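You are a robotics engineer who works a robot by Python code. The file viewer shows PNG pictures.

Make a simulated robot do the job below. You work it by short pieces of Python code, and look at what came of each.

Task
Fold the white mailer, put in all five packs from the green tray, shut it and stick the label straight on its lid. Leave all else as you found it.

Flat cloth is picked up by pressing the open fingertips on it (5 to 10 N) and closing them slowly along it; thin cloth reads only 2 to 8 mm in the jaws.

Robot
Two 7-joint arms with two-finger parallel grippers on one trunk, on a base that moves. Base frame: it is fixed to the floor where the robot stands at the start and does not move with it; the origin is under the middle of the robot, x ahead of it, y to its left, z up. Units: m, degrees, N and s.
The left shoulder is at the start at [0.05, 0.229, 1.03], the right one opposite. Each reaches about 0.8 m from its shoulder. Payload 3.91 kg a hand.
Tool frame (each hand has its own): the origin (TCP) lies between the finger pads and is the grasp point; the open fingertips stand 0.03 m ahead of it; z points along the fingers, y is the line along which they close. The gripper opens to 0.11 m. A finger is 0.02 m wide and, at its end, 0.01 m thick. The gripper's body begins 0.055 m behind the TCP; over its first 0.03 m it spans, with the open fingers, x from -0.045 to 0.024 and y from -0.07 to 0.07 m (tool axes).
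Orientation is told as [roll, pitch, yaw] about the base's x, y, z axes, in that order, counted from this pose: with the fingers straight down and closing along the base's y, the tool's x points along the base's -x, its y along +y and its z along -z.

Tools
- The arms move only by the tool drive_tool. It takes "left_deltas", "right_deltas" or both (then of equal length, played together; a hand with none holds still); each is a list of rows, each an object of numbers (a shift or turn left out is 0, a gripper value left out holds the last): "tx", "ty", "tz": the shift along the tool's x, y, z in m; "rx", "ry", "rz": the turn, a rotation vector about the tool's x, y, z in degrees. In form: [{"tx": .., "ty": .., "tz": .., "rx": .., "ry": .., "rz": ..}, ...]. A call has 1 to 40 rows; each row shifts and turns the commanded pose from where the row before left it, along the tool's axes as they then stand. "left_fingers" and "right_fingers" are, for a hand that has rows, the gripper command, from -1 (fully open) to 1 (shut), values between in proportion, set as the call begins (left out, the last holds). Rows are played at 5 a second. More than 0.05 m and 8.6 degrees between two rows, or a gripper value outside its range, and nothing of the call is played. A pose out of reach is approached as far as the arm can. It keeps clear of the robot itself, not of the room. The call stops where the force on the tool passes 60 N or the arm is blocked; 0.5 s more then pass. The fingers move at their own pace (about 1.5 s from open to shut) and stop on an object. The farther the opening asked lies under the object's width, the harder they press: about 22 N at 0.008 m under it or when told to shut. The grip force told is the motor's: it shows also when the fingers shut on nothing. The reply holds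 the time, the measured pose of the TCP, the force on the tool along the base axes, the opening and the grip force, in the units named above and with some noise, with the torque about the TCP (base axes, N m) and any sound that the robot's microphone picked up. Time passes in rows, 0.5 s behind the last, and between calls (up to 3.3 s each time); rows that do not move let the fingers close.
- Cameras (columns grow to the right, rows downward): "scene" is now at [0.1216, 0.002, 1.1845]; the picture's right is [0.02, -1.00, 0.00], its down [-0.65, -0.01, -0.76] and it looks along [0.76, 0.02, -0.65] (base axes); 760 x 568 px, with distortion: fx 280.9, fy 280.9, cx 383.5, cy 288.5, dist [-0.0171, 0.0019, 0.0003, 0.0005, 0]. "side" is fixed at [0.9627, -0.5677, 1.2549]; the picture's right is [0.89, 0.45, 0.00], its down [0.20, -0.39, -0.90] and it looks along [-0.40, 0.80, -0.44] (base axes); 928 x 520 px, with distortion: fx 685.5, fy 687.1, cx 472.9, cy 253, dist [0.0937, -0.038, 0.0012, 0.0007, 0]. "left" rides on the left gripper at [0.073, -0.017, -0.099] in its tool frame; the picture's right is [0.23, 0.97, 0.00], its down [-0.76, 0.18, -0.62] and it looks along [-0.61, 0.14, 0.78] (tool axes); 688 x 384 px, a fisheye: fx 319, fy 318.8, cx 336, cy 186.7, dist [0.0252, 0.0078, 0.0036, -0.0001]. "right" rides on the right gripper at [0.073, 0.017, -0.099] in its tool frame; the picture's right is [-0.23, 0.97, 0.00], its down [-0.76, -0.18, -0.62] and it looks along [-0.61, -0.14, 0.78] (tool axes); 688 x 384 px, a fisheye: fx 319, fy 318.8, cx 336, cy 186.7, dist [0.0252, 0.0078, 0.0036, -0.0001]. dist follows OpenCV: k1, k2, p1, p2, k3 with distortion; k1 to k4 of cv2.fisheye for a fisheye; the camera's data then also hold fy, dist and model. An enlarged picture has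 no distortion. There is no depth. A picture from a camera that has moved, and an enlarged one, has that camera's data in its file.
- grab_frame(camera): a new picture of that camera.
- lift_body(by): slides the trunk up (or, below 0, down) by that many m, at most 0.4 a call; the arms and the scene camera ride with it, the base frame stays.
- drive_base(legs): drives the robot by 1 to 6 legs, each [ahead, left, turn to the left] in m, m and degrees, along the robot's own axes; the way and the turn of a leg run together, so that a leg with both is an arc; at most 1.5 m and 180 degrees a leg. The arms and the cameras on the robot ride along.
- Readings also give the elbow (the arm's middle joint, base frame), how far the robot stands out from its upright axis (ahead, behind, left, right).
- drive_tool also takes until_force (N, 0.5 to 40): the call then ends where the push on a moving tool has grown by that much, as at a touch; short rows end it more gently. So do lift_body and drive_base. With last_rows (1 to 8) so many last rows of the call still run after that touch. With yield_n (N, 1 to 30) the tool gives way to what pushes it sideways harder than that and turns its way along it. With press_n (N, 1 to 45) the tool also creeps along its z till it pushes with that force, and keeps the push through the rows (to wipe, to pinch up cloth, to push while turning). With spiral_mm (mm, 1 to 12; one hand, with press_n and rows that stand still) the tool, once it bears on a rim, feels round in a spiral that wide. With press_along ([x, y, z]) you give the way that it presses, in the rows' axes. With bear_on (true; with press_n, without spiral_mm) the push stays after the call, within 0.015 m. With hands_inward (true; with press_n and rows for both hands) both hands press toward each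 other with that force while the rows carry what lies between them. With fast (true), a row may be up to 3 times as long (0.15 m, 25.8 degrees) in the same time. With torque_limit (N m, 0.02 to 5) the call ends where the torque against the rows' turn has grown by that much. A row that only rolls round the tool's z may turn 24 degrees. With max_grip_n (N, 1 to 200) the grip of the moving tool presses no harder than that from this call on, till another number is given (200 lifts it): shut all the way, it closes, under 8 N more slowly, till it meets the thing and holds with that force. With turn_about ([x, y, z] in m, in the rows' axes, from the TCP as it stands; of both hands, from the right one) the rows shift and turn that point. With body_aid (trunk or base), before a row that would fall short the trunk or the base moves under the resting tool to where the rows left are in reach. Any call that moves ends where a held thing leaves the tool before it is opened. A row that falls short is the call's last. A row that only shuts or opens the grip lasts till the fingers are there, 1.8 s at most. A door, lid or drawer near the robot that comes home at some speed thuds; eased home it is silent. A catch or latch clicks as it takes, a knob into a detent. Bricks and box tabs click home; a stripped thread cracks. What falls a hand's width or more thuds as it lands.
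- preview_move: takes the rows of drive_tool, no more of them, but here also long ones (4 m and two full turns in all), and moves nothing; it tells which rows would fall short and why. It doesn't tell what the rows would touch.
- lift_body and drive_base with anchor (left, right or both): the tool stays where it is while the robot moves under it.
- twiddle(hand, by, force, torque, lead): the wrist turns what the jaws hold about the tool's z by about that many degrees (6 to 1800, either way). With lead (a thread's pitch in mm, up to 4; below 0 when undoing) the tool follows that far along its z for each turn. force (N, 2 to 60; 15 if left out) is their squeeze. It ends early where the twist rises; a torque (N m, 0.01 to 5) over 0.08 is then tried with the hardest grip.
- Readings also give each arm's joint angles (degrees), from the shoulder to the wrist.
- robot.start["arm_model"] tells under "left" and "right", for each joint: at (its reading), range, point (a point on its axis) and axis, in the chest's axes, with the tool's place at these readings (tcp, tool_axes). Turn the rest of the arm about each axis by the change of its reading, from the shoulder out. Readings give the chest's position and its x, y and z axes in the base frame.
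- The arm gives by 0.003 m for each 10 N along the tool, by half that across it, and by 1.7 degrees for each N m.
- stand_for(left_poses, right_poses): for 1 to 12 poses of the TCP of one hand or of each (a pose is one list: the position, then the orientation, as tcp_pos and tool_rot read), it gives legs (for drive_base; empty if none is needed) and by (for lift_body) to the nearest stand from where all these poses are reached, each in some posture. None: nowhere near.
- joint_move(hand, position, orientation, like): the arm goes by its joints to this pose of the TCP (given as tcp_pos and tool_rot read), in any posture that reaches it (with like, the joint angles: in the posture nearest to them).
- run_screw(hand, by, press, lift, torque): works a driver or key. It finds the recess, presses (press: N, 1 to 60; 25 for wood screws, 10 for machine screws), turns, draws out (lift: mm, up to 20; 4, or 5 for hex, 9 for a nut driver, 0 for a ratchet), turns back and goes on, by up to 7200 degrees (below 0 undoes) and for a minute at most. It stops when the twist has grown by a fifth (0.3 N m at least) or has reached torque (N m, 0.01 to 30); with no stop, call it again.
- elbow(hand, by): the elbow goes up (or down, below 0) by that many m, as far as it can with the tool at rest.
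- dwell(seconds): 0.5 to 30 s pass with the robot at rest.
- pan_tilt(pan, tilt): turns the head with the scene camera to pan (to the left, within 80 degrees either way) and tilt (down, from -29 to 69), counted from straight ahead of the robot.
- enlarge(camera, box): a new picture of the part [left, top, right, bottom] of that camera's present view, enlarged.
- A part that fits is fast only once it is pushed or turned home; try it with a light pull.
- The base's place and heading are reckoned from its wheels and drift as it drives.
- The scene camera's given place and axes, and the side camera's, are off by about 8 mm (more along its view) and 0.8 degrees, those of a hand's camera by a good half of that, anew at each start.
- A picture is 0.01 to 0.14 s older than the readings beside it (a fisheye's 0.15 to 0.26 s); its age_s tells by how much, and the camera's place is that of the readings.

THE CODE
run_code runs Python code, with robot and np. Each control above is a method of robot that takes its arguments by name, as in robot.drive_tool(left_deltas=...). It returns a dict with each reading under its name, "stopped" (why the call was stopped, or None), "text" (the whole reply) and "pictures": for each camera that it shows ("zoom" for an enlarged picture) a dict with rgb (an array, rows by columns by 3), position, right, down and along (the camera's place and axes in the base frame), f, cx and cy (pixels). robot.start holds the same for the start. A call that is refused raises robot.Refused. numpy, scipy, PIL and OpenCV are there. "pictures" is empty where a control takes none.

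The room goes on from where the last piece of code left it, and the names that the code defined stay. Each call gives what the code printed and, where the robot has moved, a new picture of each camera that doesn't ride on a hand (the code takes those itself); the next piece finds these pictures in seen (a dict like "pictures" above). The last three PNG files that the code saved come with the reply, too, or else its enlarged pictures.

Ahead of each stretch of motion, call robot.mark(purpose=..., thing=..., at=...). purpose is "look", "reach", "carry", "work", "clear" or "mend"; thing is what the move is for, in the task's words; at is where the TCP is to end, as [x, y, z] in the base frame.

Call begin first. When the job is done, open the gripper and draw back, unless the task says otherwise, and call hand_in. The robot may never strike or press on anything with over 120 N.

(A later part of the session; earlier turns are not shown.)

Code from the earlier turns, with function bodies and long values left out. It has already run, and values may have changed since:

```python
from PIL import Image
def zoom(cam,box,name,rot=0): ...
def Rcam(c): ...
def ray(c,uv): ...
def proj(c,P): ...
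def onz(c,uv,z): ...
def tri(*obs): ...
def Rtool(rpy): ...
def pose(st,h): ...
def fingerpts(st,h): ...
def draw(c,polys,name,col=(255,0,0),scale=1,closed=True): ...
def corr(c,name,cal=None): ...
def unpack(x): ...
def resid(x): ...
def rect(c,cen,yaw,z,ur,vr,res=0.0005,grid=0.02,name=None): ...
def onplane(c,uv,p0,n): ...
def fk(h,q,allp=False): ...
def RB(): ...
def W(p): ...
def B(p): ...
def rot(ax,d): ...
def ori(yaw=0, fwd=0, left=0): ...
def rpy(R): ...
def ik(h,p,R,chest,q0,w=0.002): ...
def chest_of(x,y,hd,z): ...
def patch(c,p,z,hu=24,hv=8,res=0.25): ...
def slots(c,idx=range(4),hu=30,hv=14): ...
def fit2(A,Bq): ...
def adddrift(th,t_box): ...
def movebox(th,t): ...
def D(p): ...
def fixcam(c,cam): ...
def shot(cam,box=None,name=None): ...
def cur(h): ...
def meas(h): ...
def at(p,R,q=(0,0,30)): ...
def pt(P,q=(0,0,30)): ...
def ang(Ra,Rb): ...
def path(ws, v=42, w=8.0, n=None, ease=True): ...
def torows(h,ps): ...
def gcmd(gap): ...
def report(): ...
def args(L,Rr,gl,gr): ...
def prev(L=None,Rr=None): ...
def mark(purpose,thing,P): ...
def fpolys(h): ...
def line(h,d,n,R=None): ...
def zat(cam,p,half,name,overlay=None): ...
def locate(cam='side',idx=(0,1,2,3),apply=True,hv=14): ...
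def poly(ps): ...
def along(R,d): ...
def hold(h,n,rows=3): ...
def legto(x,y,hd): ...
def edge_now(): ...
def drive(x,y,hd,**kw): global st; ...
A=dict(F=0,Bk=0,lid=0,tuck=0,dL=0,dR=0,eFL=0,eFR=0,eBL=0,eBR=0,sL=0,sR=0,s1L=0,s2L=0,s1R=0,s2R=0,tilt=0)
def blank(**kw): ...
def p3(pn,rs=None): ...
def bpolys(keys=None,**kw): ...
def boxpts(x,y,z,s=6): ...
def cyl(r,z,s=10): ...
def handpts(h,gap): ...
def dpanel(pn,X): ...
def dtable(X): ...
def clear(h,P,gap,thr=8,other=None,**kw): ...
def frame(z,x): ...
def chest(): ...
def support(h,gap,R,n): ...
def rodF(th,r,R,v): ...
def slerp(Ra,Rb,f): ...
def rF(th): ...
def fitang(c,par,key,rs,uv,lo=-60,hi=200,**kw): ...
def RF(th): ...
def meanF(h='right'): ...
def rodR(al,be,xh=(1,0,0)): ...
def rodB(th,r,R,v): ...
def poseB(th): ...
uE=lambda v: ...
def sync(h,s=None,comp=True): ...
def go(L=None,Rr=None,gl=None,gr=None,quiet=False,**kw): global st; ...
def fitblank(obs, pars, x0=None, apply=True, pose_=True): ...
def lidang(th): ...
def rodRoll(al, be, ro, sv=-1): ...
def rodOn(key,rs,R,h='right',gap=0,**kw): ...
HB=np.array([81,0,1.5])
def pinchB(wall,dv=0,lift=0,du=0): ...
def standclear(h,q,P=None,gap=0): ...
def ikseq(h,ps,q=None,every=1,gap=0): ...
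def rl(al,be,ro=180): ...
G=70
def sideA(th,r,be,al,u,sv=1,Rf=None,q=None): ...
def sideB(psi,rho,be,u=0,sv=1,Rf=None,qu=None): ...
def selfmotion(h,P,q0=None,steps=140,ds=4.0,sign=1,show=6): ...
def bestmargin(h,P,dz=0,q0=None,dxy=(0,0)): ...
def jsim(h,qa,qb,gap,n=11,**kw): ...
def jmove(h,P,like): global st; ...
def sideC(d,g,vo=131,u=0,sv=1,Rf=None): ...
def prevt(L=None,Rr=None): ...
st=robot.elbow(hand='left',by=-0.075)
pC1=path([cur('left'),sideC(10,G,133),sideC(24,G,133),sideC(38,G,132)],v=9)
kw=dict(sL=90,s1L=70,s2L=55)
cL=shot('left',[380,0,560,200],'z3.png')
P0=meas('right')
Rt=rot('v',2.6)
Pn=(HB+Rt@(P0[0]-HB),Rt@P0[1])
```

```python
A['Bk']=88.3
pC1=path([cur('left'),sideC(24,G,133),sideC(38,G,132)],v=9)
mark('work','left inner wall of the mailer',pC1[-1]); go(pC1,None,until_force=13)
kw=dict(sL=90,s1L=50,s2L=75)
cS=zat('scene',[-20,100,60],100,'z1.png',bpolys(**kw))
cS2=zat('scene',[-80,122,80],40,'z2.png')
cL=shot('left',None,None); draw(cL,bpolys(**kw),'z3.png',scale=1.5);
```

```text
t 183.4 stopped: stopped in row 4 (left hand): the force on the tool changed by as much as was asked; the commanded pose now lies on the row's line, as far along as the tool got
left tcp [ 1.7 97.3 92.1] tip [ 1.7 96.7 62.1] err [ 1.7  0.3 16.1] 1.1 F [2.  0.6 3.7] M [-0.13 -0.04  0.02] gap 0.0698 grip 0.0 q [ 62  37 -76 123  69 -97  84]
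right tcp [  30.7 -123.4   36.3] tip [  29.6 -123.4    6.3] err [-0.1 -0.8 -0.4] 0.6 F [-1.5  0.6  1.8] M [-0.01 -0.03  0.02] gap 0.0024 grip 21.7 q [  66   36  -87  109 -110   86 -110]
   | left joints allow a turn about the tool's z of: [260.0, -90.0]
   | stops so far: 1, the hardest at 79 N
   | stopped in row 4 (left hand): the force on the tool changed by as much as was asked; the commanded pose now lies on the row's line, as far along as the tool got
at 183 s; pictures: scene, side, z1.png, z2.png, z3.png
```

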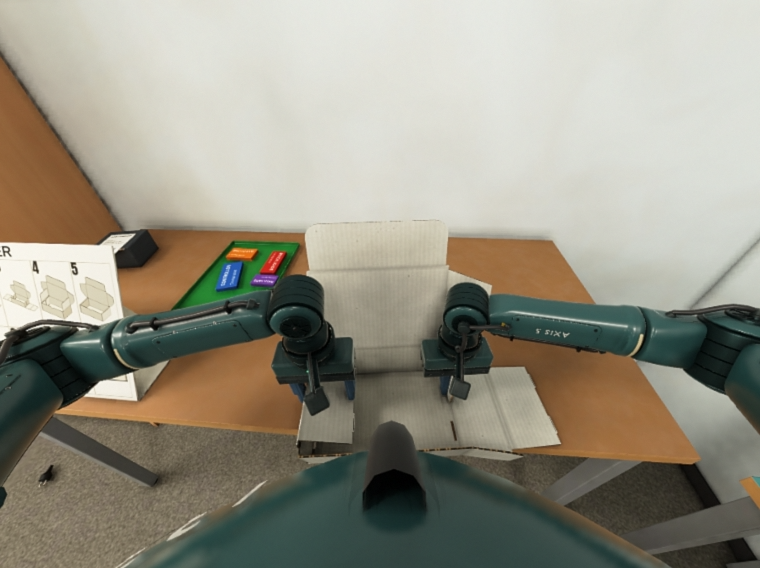

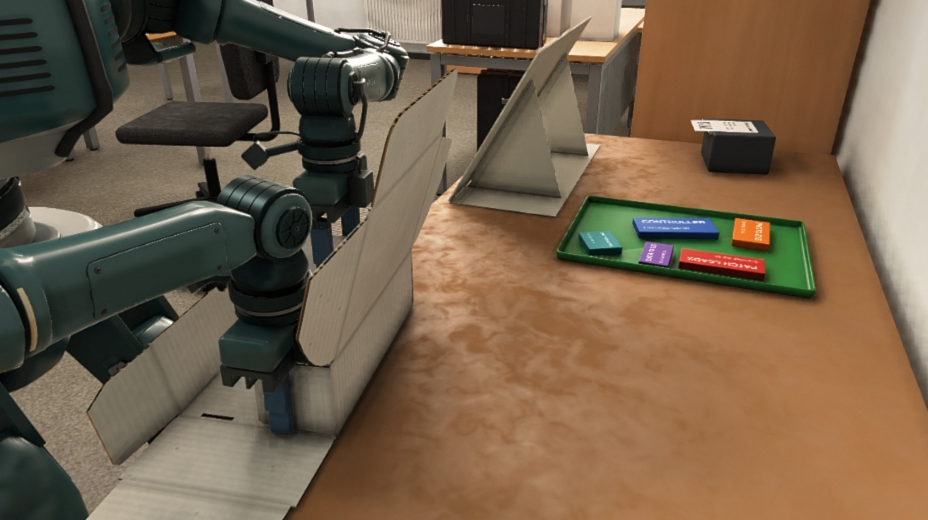

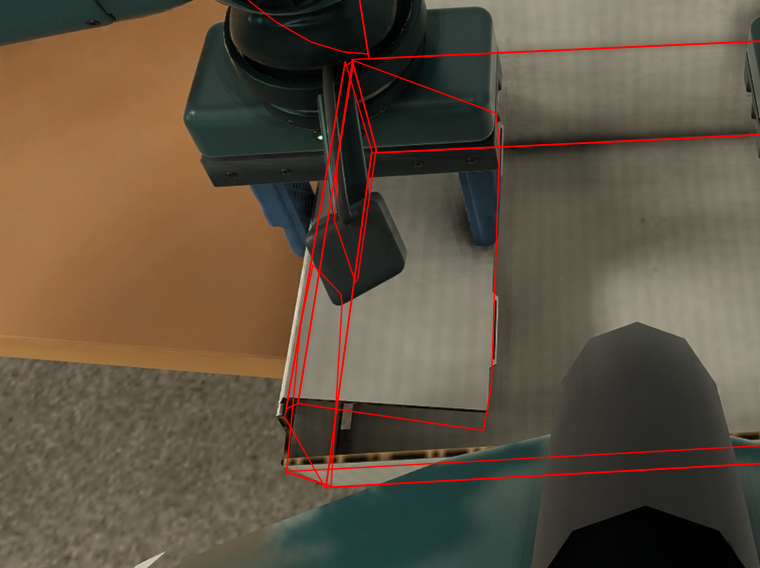

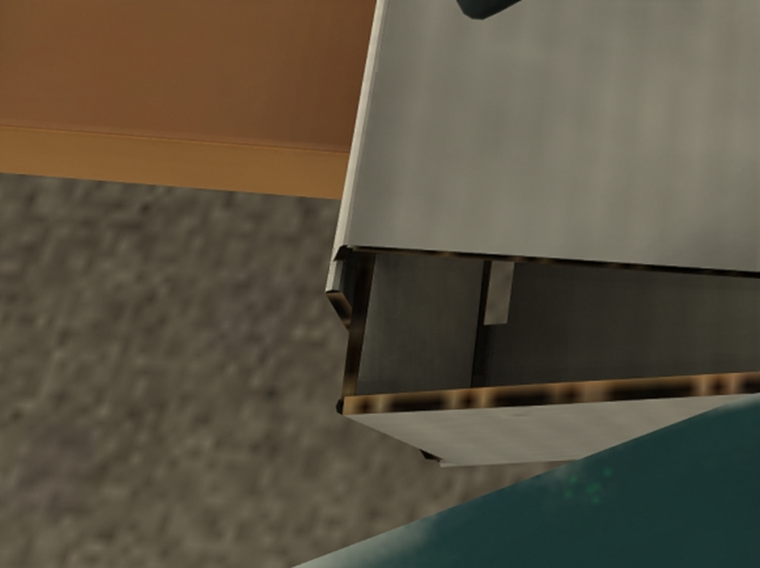

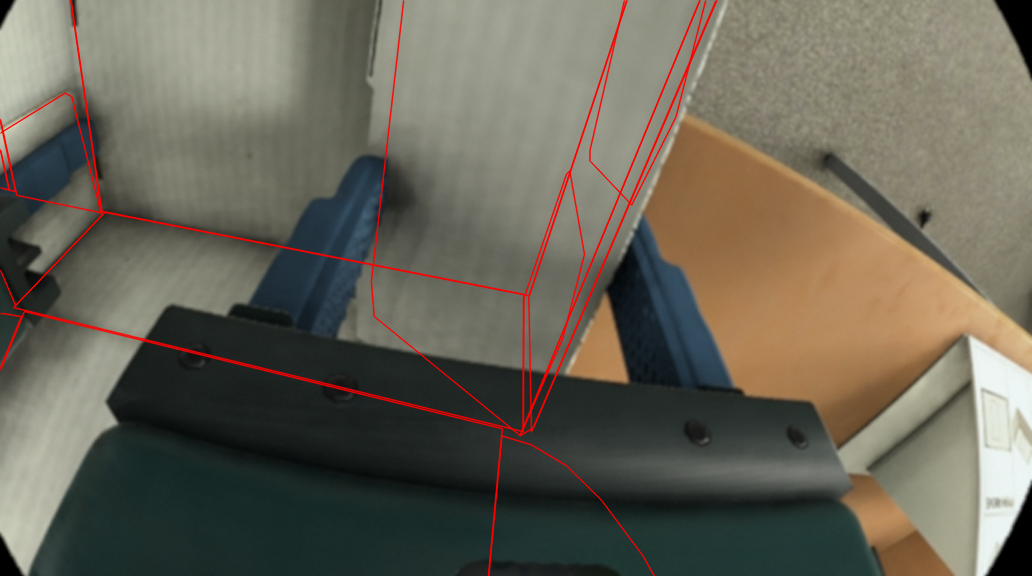

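```python
def corner(O,gam,zo,g,lean=0):
    # outer pad's tip centre at (O,zo); hand yawed by gam, top leaning outward by lean
    R=rot('z',gam)@rl(0,90-lean); return at([O[0],O[1],zo],R,(0,g/2,30))
G2=84
cS2=zat('scene',[-80,122,60],60,'z2.png',bpolys(['base','F','sL','eFL'],F=80.5,sL=88.5,eFL=90))
wT=[corner((0,141),0,74,G2,2),corner((-38,141),12,72,G2,4),corner((-78,141),28,71,G2,5),corner((-101,130),42,70,G2,5)]
wP=[wT[-1],corner((-96,125.7),42,70,G2,5),corner((-84,127.6),42,68,G2,3)]
kw=dict(F=80.5,sL=88.5,s1L=25,s2L=80,eFL=90,Bk=91)
for P in wT+wP[1:]: print(np.round(pt(P,(10,-G2/2,30))),np.round(pt(P,(-10,-G2/2,30))),clear('left',P,G2,other=(meas('right'),3),**kw))
wD=[wP[-1],corner((-83,128.1),42,42,G2),corner((-83,128.1),42,26,55),corner((-83,128.1),42,20,21)]
allp=path([cur('left')]+wT+wP[1:]+wD[1:],v=20,w=6); ikseq('left',allp,every=2,gap=G2); prevt(allp);
```

```text
[-10.  57.  77.] [10. 57. 77.] ['f-/inL 2']
[-30.  57.  78.] [-11.  61.  78.] ['f-/inL 2']
[-48.  62.  78.] [-30.  72.  78.] ['f-/inL 0', 'f+/sL 7']
[-52.  61.  77.] [-38.  75.  77.] ['f-/inL 0']
[-47.  57.  77.] [-33.  70.  77.] ['f-/inL 0', 'f+/F 2', 'f+/eFL 2', 'f+/sL 7']
[-35.  59.  72.] [-20.  72.  72.] ['f-/inL 0', 'f+/F 0', 'f+/eFL 0', 'f+/sL 0', 'f+/stL 2', 'f+/inL 5']
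0 [ 63  38 -75 123  71 -98  85] 0.0 stand 150
2 [ 61  40 -74 130  70 -98  98] 0.0 stand 152
4 [ 58  41 -74 135  67 -99 112] 0.0 stand 154
6 [  56   41  -73  139   65 -100  126] 0.0 stand 154
8 [  54   38  -73  139   63 -103  138] 0.0 stand 151
10 [  54   36  -75  132   62 -102  134] 0.0 stand 150
12 [ 50  40 -78 134  58 -99 133] 0.0 stand 157
13 [ 50  42 -79 135  57 -99 133] 0.0 stand 160
least to the stand 150
preview: every row is in reach
at 183 s; pictures: scene, side, z2.png
```

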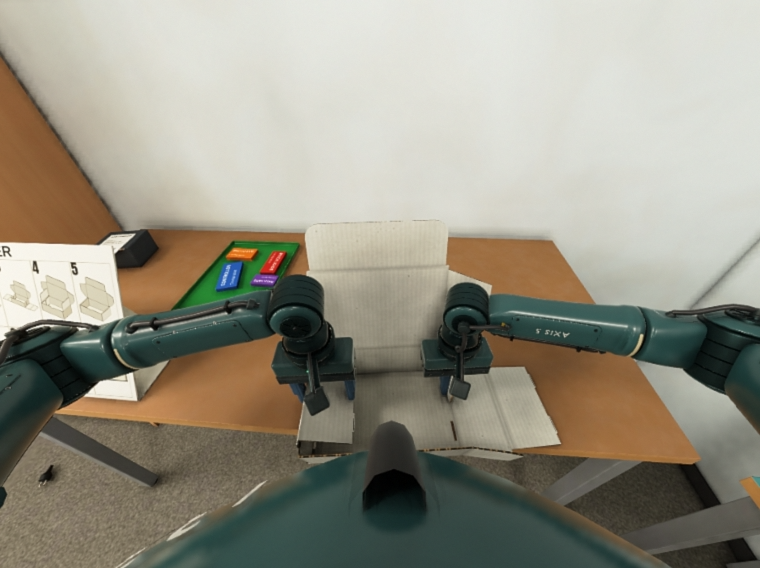

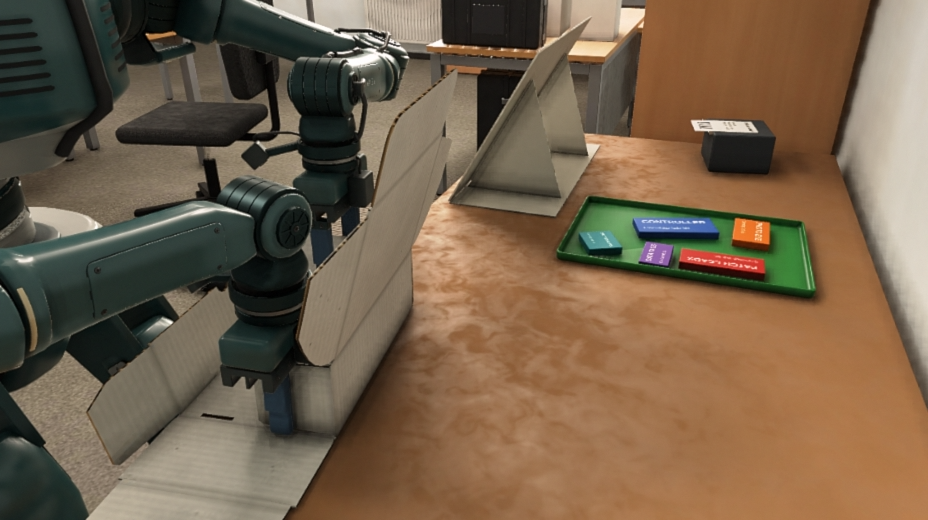

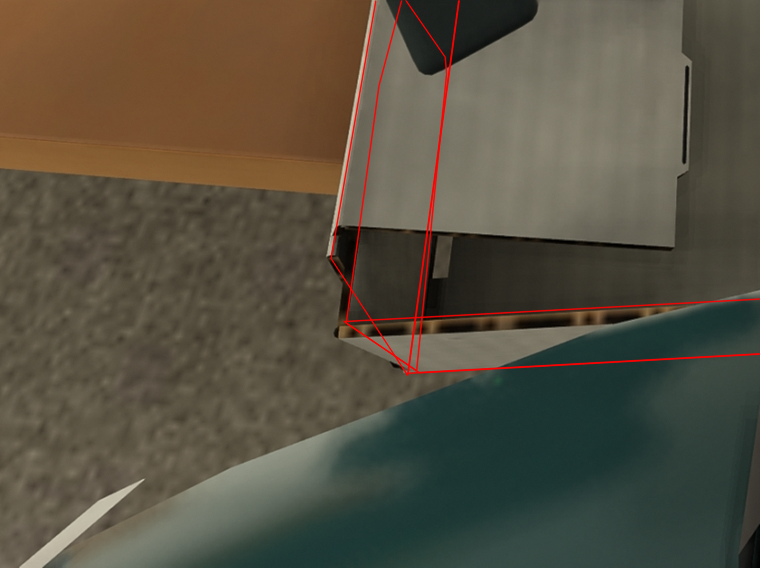

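```python
G2=95
def innerK(K,gam,g,lean=0): return at(K,rot('z',gam)@rl(0,90-lean),(-10,-g/2,30))
T0=innerK((11,66,76),0,G2,2)
wT=[T0,innerK((-5,68,78),15,G2,3),innerK((-22,68,78),32,G2,4),corner((-101.5,130),42,70,G2,5)]
Rb=rot('v',-2.3); Pc=cur('right'); Pr=(HB+Rb@(Pc[0]-HB)-[0,0,3.5],Rb@Pc[1])
mark('work','left inner wall and front wall of the mailer',wT[-1])
go(path([cur('left'),T0],n=3,ease=False),path([Pc,Pr],n=3,ease=False),gl=G2)
pT=path([cur('left')]+wT[1:],v=14,w=6)
if RB().T@np.array(st['right_contact_force'])@[0,0,1]>7:
    go(pT,None)
kw=dict(F=79,sL=88.5,s1L=25,s2L=80,eFL=90,Bk=90.5)
cS=zat('scene',[-40,100,60],100,'z1.png',bpolys(**kw)+fpolys('left'))
cL=shot('left',None,None); draw(cL,bpolys(**kw),'z3.png',scale=1.5);
```

```text
t 184.4 stopped: None
left tcp [ -1.7 115.3 106.3] tip [ -1.5 114.6  76.3] err [-2.7  0.8  2. ] 0.8 F [-0.1  0.2  0.5] M [-0.05  0.03  0.01] gap 0.0954 grip 0.5 q [ 63  41 -75 125  72 -98  83]
right tcp [  29.2 -122.1   33.8] tip [  29.5 -122.1    3.8] err [-0.2  0.5  2.6] 0.3 F [-1.8 -0.9  8.9] M [-0.08 -0.25 -0.01] gap 0.0024 grip 21.9 q [  66   36  -88  111 -113   85 -108]
   | left joints allow a turn about the tool's z of: [260.0, -90.0]
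   | right joints allow a turn about the tool's z of: [300.0, -70.0]
   | stops so far: 1, the hardest at 79 N
t 186.6 stopped: None
left tcp [-72.5  97.2 104.7] tip [-70.5  95.6  74.8] err [-0.9  0.4  0.7] 0.9 F [ 1.3 -0.9  1.7] M [-0.06 -0.08 -0.01] gap 0.0955 grip 0.7 q [  55   37  -74  139   62 -103  139]
right tcp [  29.3 -122.    33.7] tip [  29.7 -122.1    3.7] err [-0.1  0.6  2.5] 0.4 F [-2.1  0.4  7.8] M [-0.08 -0.3   0.06] gap 0.0024 grip 22.5 q [  66   36  -88  111 -113   85 -108]
   | left joints allow a turn about the tool's z of: [320.0, -40.0]
   | stops so far: 1, the hardest at 79 N
at 187 s; pictures: scene, side, z1.png, z3.png
```

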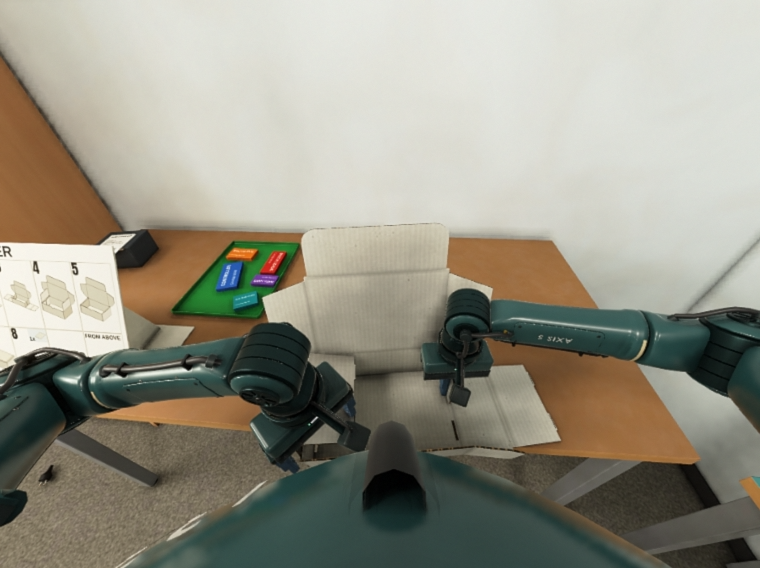

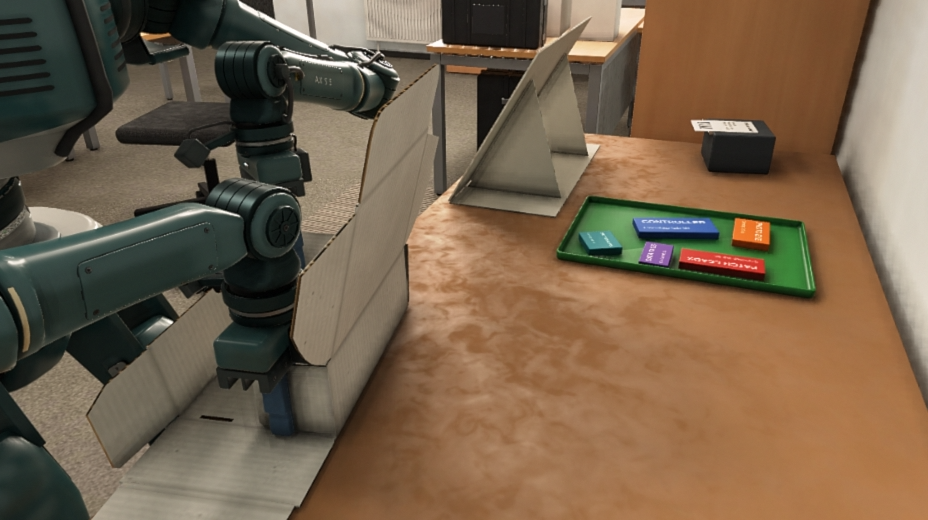

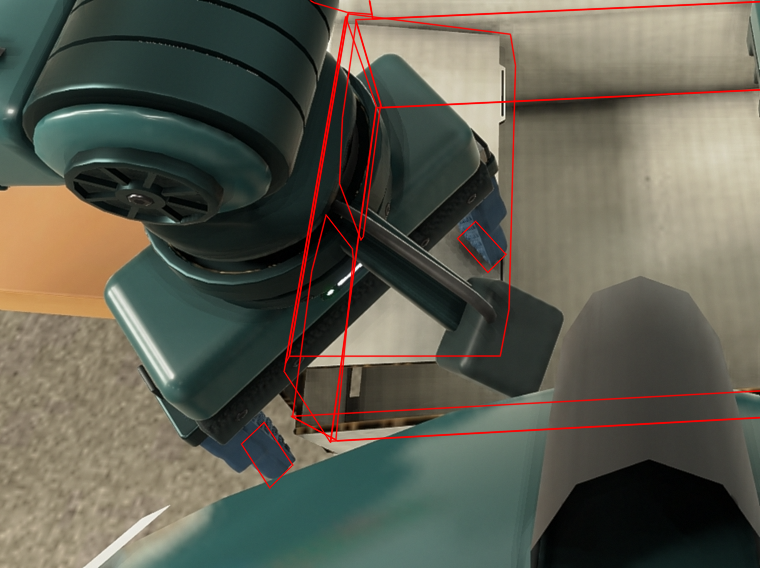

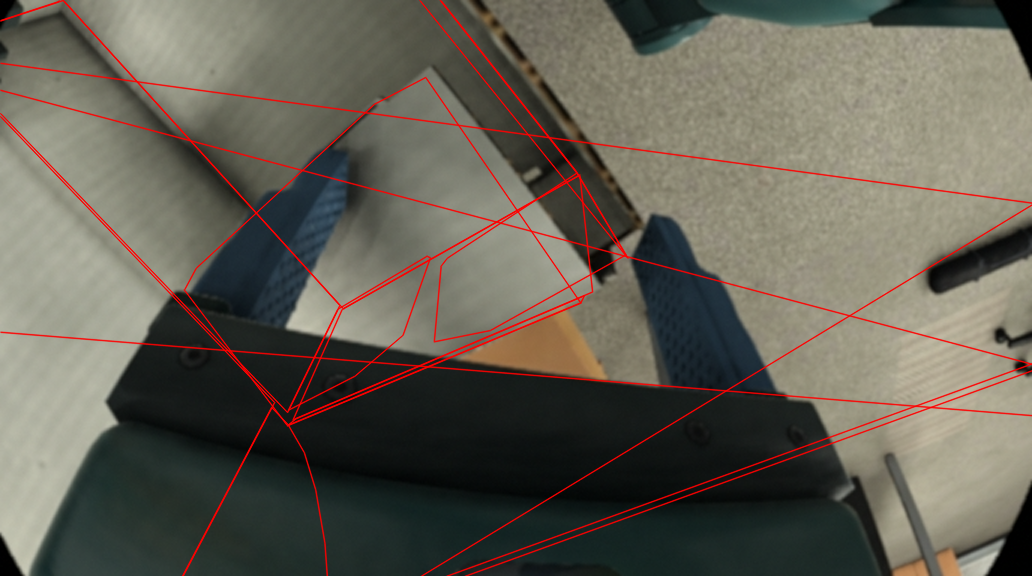

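```python
cA=shot('left',[340,70,500,230],'z1.png')
cB=zat('scene',[-85,120,60],45,'z2.png')
cE=zat('side',[80,124,45],85,'z3.png',bpolys(['Bk','base'],Bk=90.5))
for nm,uv,z in(('front corner',(641/1.5,228/1.5),82.5),('outer wall corner',(605/1.5,281/1.5),84)):
    print(nm,np.round(B(onz(cL,uv,0.7998+z/1000)),1))
```

```text
Traceback (most recent call last):
  File "code113", line 5, in <module>
    print(nm,np.round(B(onz(cL,uv,0.7998+z/1000)),1))
                      ~^^^^^^^^^^^^^^^^^^^^^^^^^^
  File "code15", line 6, in B
    def B(p): return (RB().T@(np.array(p,float)-BOX['c']))*1000
                      ~~~~~~^^~~~~~~~~~~~~~~~~~~~~~~~~~~~
ValueError: matmul: Input operand 1 has a mismatch in its core dimension 0, with gufunc signature (n?,k),(k,m?)->(n?,m?) (size 1 is different from 3)
at 187 s; pictures: z1.png, z2.png, z3.png
```

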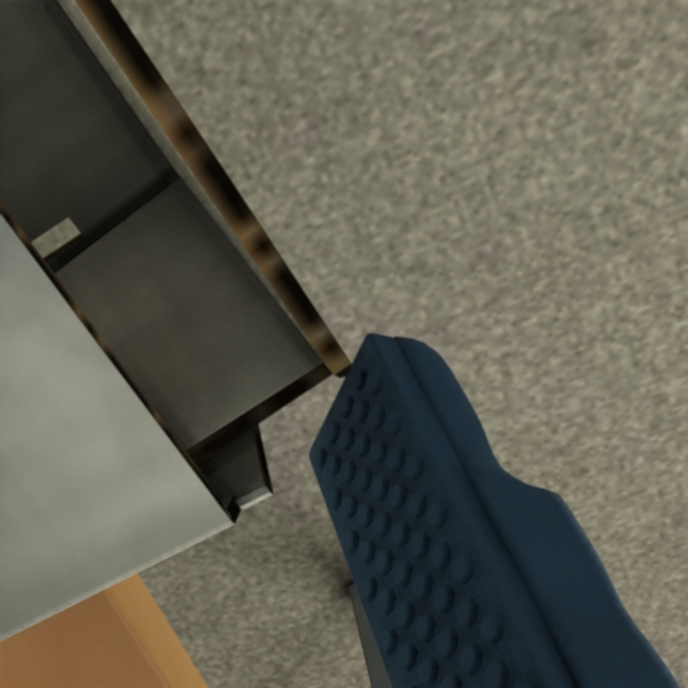

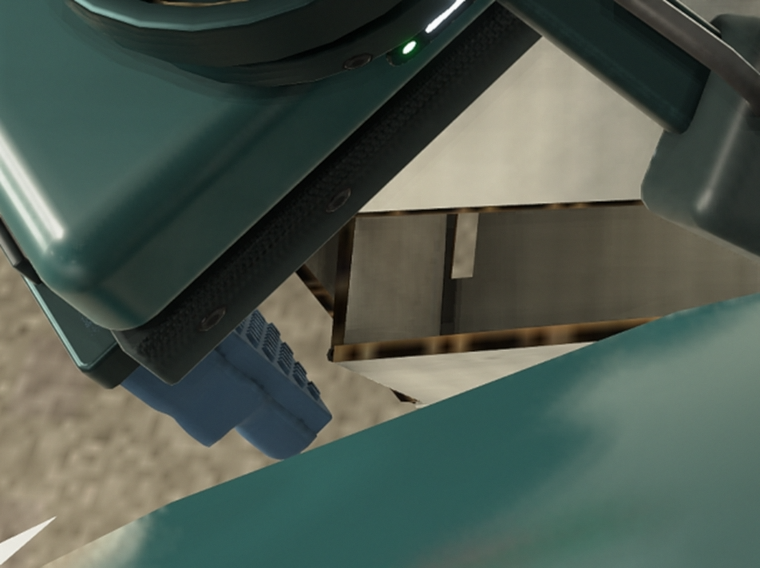

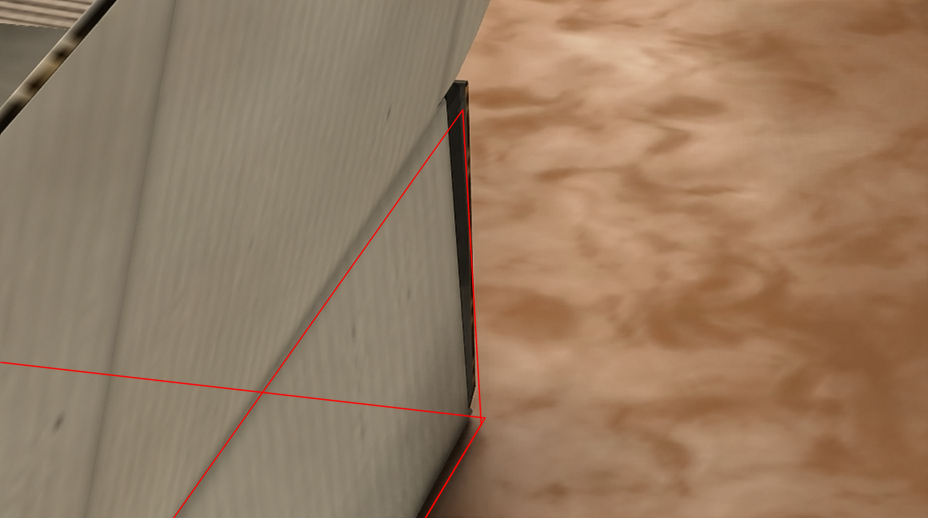

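```python
cG=zat('side',[80,-124,45],85,'z1.png',bpolys(['Bk','base'],Bk=90.5))
A.update(F=79,sL=86,s1L=30,s2L=80,eFL=90,Bk=90.5)
obs=[(cA,'F',(82.5,124.5),(340,368)),(cA,'sL',(82.5,-82),(268,490)),(cA,'inL',(0,-79),(234,517)),(cA,'base',(-60,121),(74,226),1.5),
     (cB,'F',(82.5,124.5),(337,354)),(cB,'base',(-60,121),(463,278),1.5),(cE,'base',(82.5,126),(471,413)),(cG,'base',(82.5,-126),(501,468))]
fitblank(obs,['F','sL','s1L'],apply=False)
```

```text
[-3.  -1.7  1.9] {'F': 79.2, 'sL': 86.3, 's1L': 35.9} res mm [-0.7  3.  -1.6  1.7 -1.5  0.8  0.2  1.6  1.3  1.8  1.5  2.3 -2.4  0.7  0.5 -0.6]
at 187 s; pictures: z1.png
```

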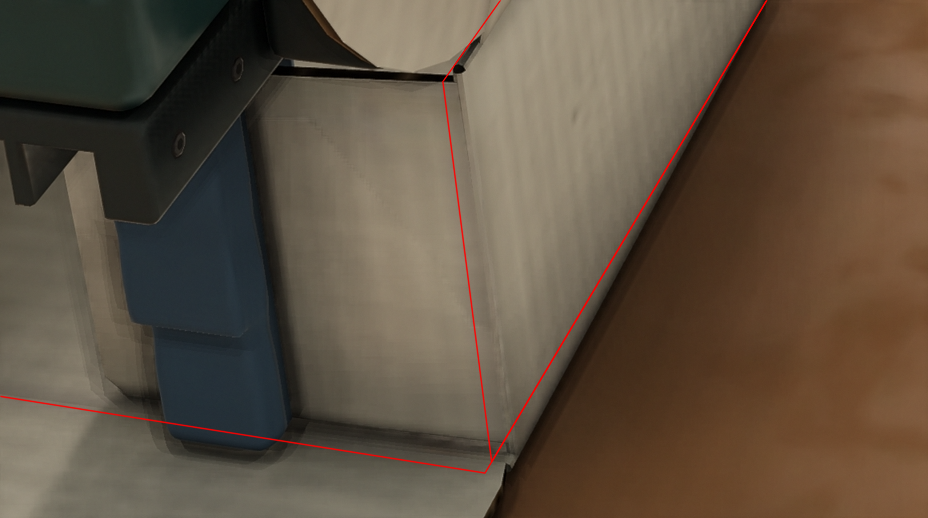

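```python
obs[-1]=(cG,'base',(82.5,-126),(512,463))
fitblank(obs,['F','sL','s1L'],apply=True)
m=meas('left'); print('outer pad',np.round(pt(m,(-10,G2/2,30)),1),np.round(pt(m,(10,G2/2,30)),1),'inner',np.round(pt(m,(-10,-G2/2,30)),1))
b=blank(); print('front corner',np.round(p3(b['F'],(70,124.5)),1),'outer',np.round(p3(b['sL'],(70,-82)),1), 'right tip',np.round(pt(meas('right')),1))
draw(cA,bpolys(['F','sL','inL','eFL','stL'])+fpolys('left'),'z1.png');
```

```text
[-2.2 -1.2  2.2] {'F': 79.2, 'sL': 86.2, 's1L': 36.0} res mm [-0.7  2.9 -1.6  1.6 -1.5  0.8  0.2  1.7  1.5  1.8  1.3  2.3 -2.1  0.2  0.4 -0.1]
outer pad [-87.2 142.1  71. ] [-102.5  129.2   70.7] inner [-26.4  69.5  78.9]
front corner [[-94.6 124.5  70.3]] outer [[-82.  132.1  71.3]] right tip [  27.2 -122.1    3.7]
at 187 s; pictures: z1.png
```

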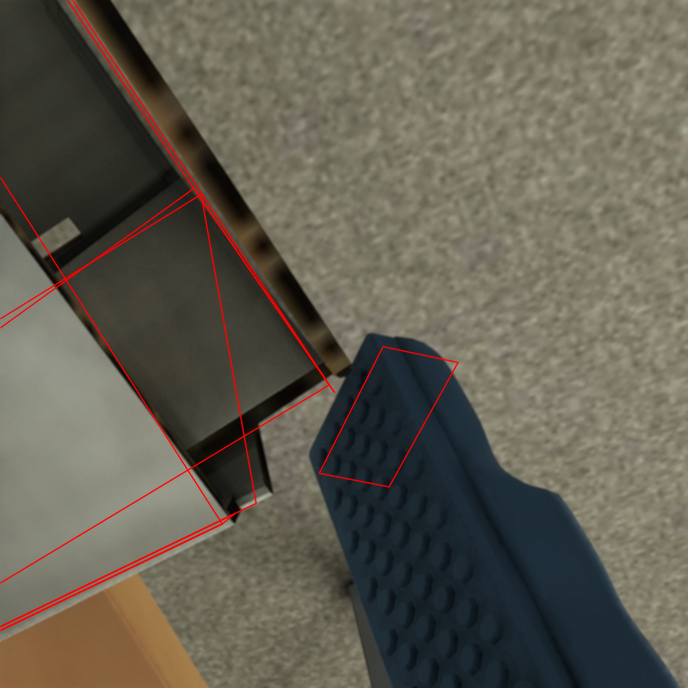

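```python
gam=40; nn=np.array([-np.sin(np.radians(gam)),np.cos(np.radians(gam))]); tt=np.array([nn[1],-nn[0]])
def cor(n_,t_,z,g,lean=0): return corner(nn*n_+tt*t_,gam,z,g,lean)
pP=path([cur('left'),cor(157.5,13.5,70,G2,4),cor(150.5,16.5,69,G2,2)],v=4)
mark('work','front wall of the mailer',pP[-1]); go(pP,None,until_force=9)
kw=dict(F=88,sL=90,s1L=35,s2L=75)
cA=shot('left',[340,70,500,230],'z1.png')
cB=zat('scene',[-85,120,60],45,'z2.png',bpolys(['F','sL','base'],**kw))
cE=zat('side',[80,124,45],85,'z3.png',bpolys(['Bk','base'],Bk=90.5))
```

```text
t 188.2 stopped: None
left tcp [-56.8  93.4 100.7] tip [-56.2  93.1  70.7] err [-2.6  3.   0.1] 1.1 F [-3.2  3.   2.7] M [0.13 0.11 0.  ] gap 0.0959 grip 2.2 q [  60   35  -78  134   67 -102  139]
right tcp [  29.1 -122.5   33.5] tip [  29.4 -122.4    3.5] err [2.2 0.1 2.3] 0.1 F [ 0.8 -2.3  9.3] M [-0.01 -0.16 -0.1 ] gap 0.0024 grip 22.5 q [  66   36  -88  110 -113   85 -108]
   | left joints allow a turn about the tool's z of: [320.0, -40.0]
   | stops so far: 1, the hardest at 79 N
at 188 s; pictures: scene, side, z1.png, z2.png, z3.png
```

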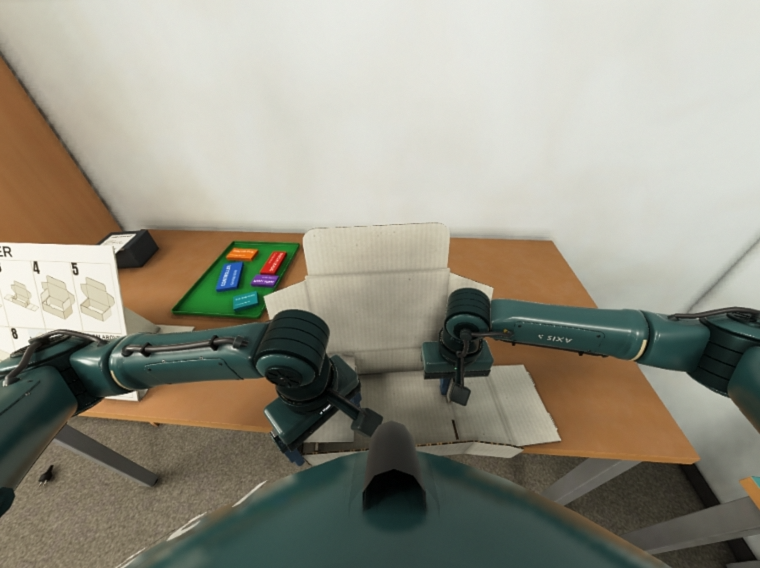

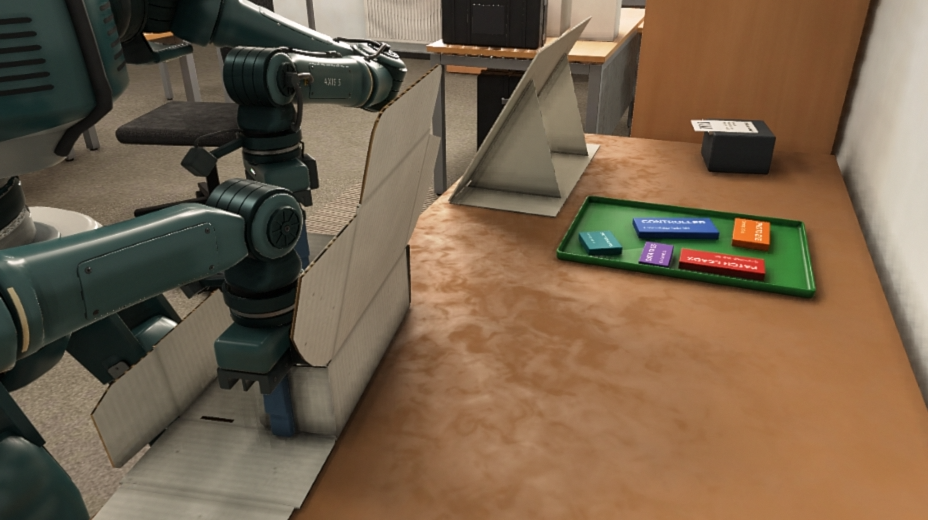

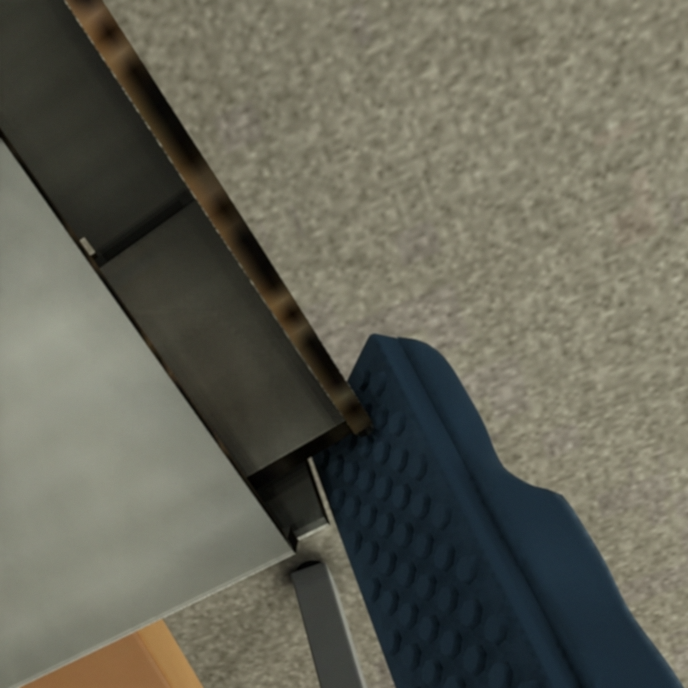

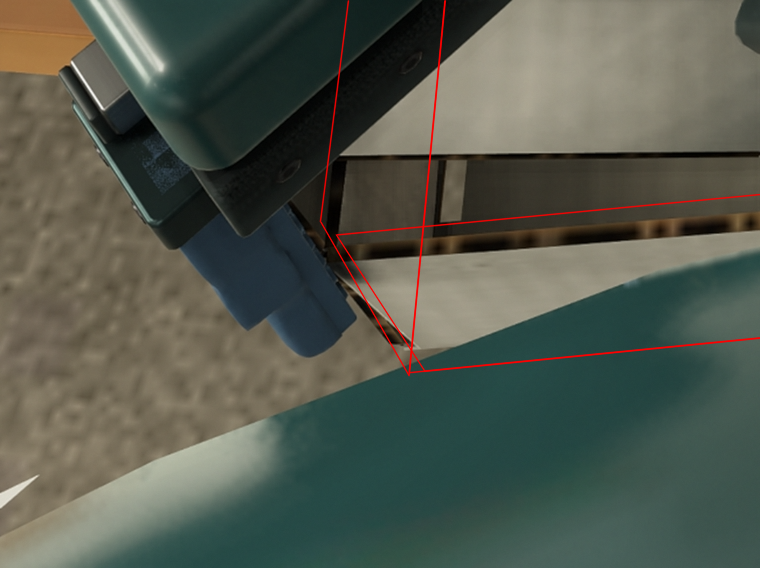

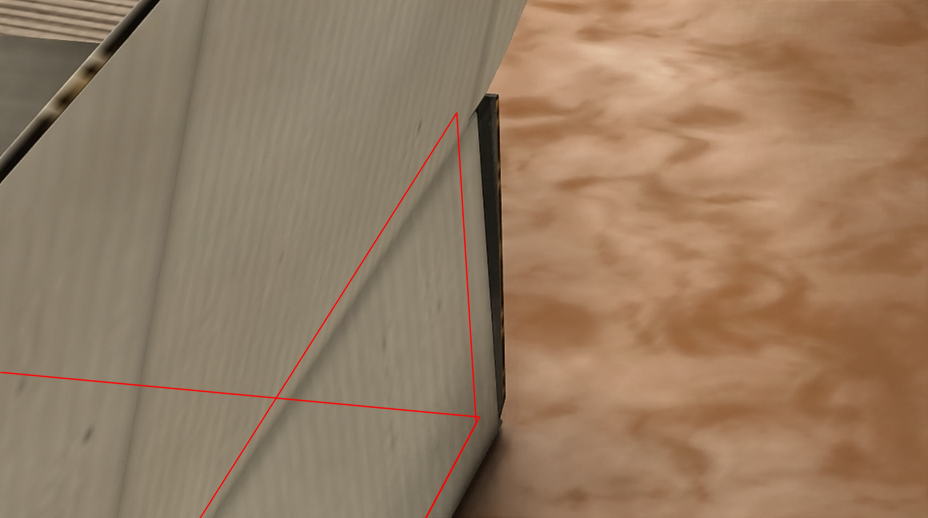

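```python
mark('work','floor of the mailer',cur('right')); hold('right',25,rows=3)
cA=shot('left',[340,70,500,230],'z1.png')
cB=zat('scene',[-85,120,60],45,'z2.png')
cE=zat('side',[80,124,45],85,'z4.png'); cG=zat('side',[80,-124,45],85,'z5.png')
Image.fromarray(np.r_[cE['rgb'],cG['rgb']]).save('z3.png')
```

```text
t 189.0 stopped: None
left tcp [-56.8  93.4 100.6] tip [-56.2  93.1  70.6] err [-2.6  3.  -0. ] 1.1 F [-2.6  2.7  4. ] M [0.13 0.12 0.03] gap 0.0959 grip 1.6 q [  60   35  -78  134   67 -102  139]
right tcp [  29.1 -122.2   33.5] tip [  29.4 -122.1    3.5] err [2.1 0.4 2.3] 0.2 F [-1.1 -3.7 24.7] M [-0.04 -0.06 -0.19] gap 0.0024 grip 22.2 q [  66   36  -88  110 -113   85 -108]
   | left_mean force: [-3.51, 1.85, 2.42]
   | right_mean force: [-0.1, -4.12, 20.56]
   | right_still pressing with: 25
   | right joints allow a turn about the tool's z of: [300.0, -70.0]
   | stops so far: 1, the hardest at 79 N
at 189 s; pictures: scene, side, z4.png, z5.png, z3.png
```

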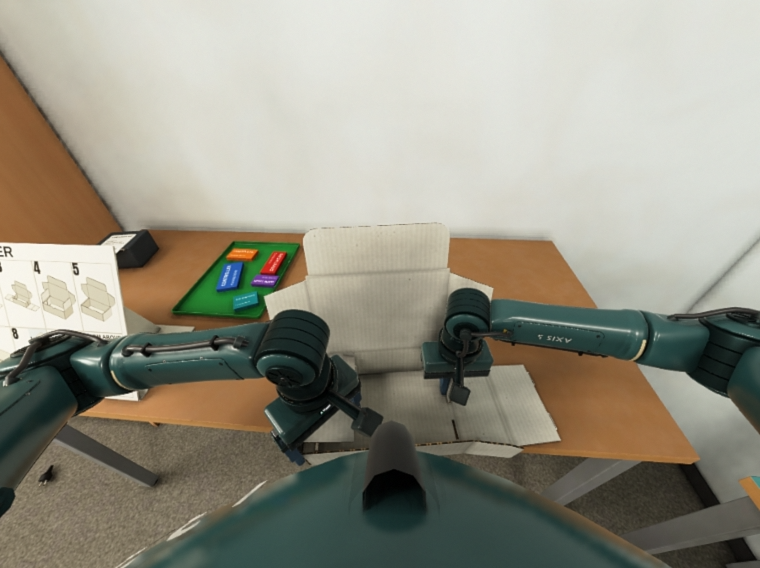

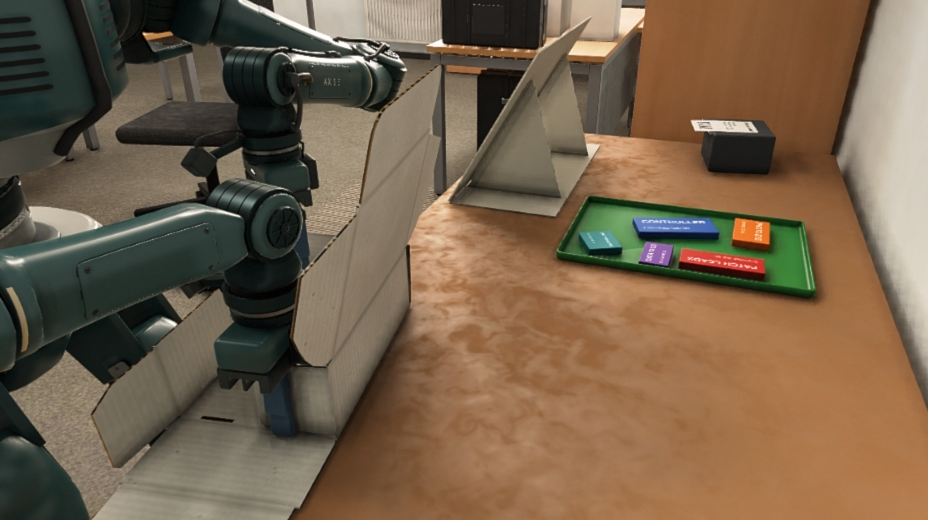

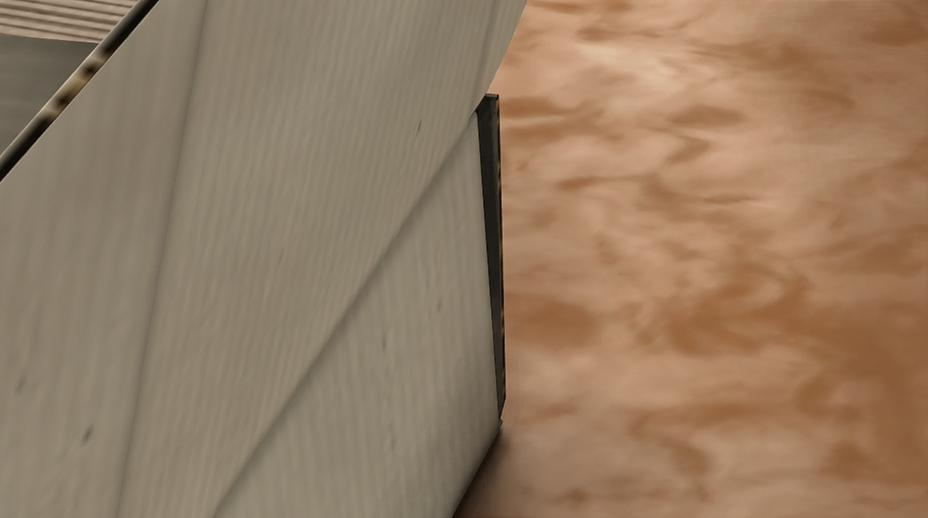

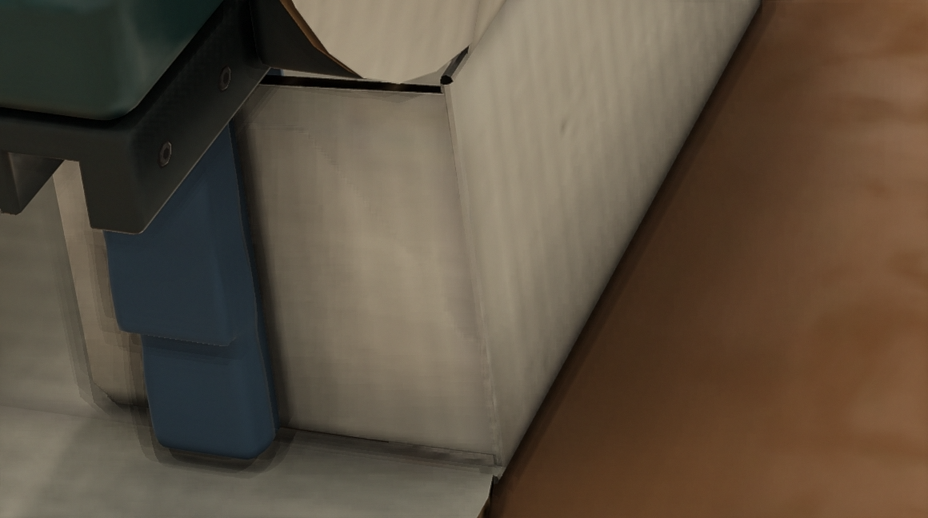

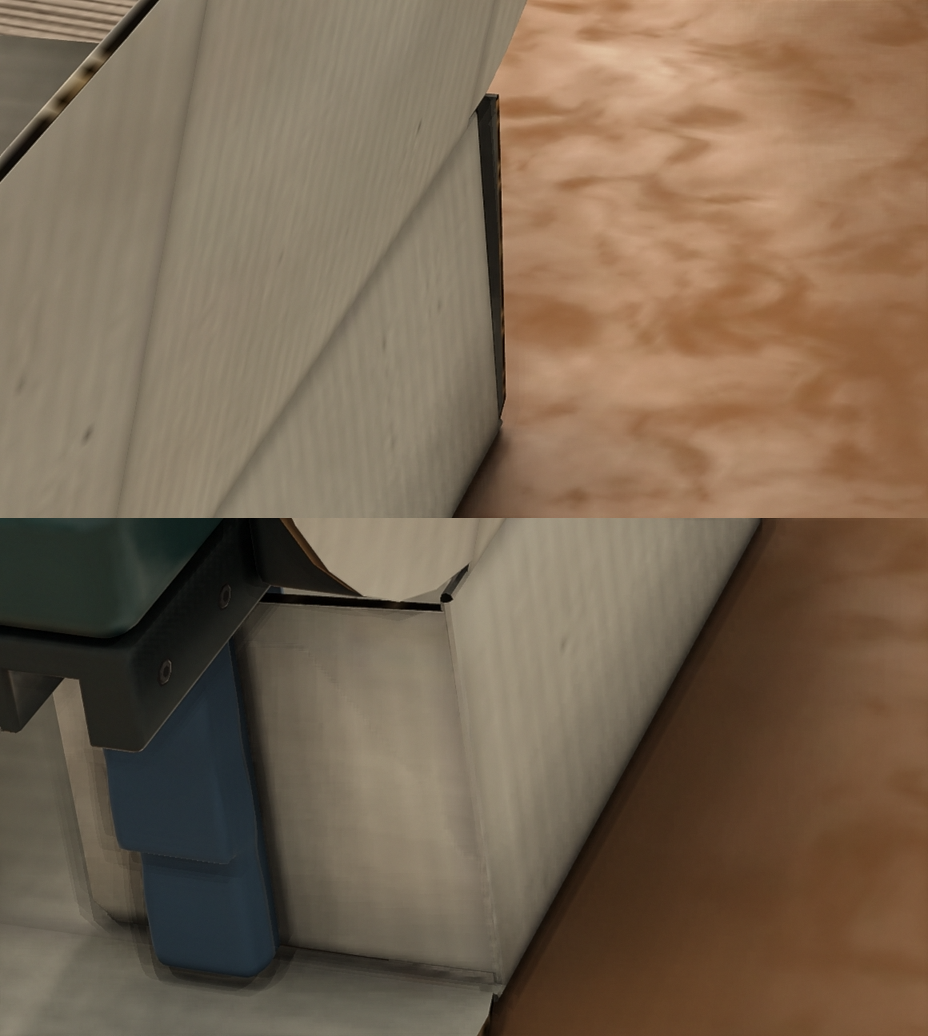

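```python
obs=[(cA,'F',(82.5,124.5),(362,427)),(cA,'sL',(82.5,-82),(324,523)),(cA,'inL',(0,-79),(296,548)),
     (cB,'F',(82.5,124.5),(333,253)),(cB,'base',(-60,121),(452,221),1.5),(cE,'base',(82.5,126),(500,421)),(cG,'base',(82.5,-126),(500,476))]
fitblank(obs,['F','sL','s1L'],apply=True)
m=meas('left'); 
def nt(p): return np.round([nn@p[:2],tt@p[:2]],1)
print('outer pad',nt(pt(m,(-10,G2/2,30))),nt(pt(m,(10,G2/2,30))),'inner',np.round(pt(m,(-10,-G2/2,30)),1),'cmd pad',nt(pt(cur('left'),(0,G2/2,30))))
b=blank(); print('front corner',nt(p3(b['F'],(70,124.5))[0]+[-1.5,1,0]),'outer',nt(p3(b['sL'],(70,-82))[0]+[0,1.5,0]), 'right tip',np.round(pt(meas('right')),1))
Image.fromarray(cA['rgb']).save('z1.png'); draw(cB,bpolys(['F','sL','inL','eFL','stL','base'])+fpolys('left'),'z2.png');
```

```text
[ 2.9 -1.7 -0.5] {'F': 83.0, 'sL': 85.5, 's1L': 37.4} res mm [-0.7  1.3 -0.6  0.6 -0.6  0.4  0.2  1.  -0.2  1.3 -0.7  1.4  0.6  0.3]
outer pad [158.3  24.4] [158.2   4.4] inner [-21.6  64.5  71.6] cmd pad [153.8  14. ]
front corner [155.   10.5] outer [155.7  23.6] right tip [  27.5 -120.2    3.5]
at 189 s; pictures: z1.png, z2.png
```

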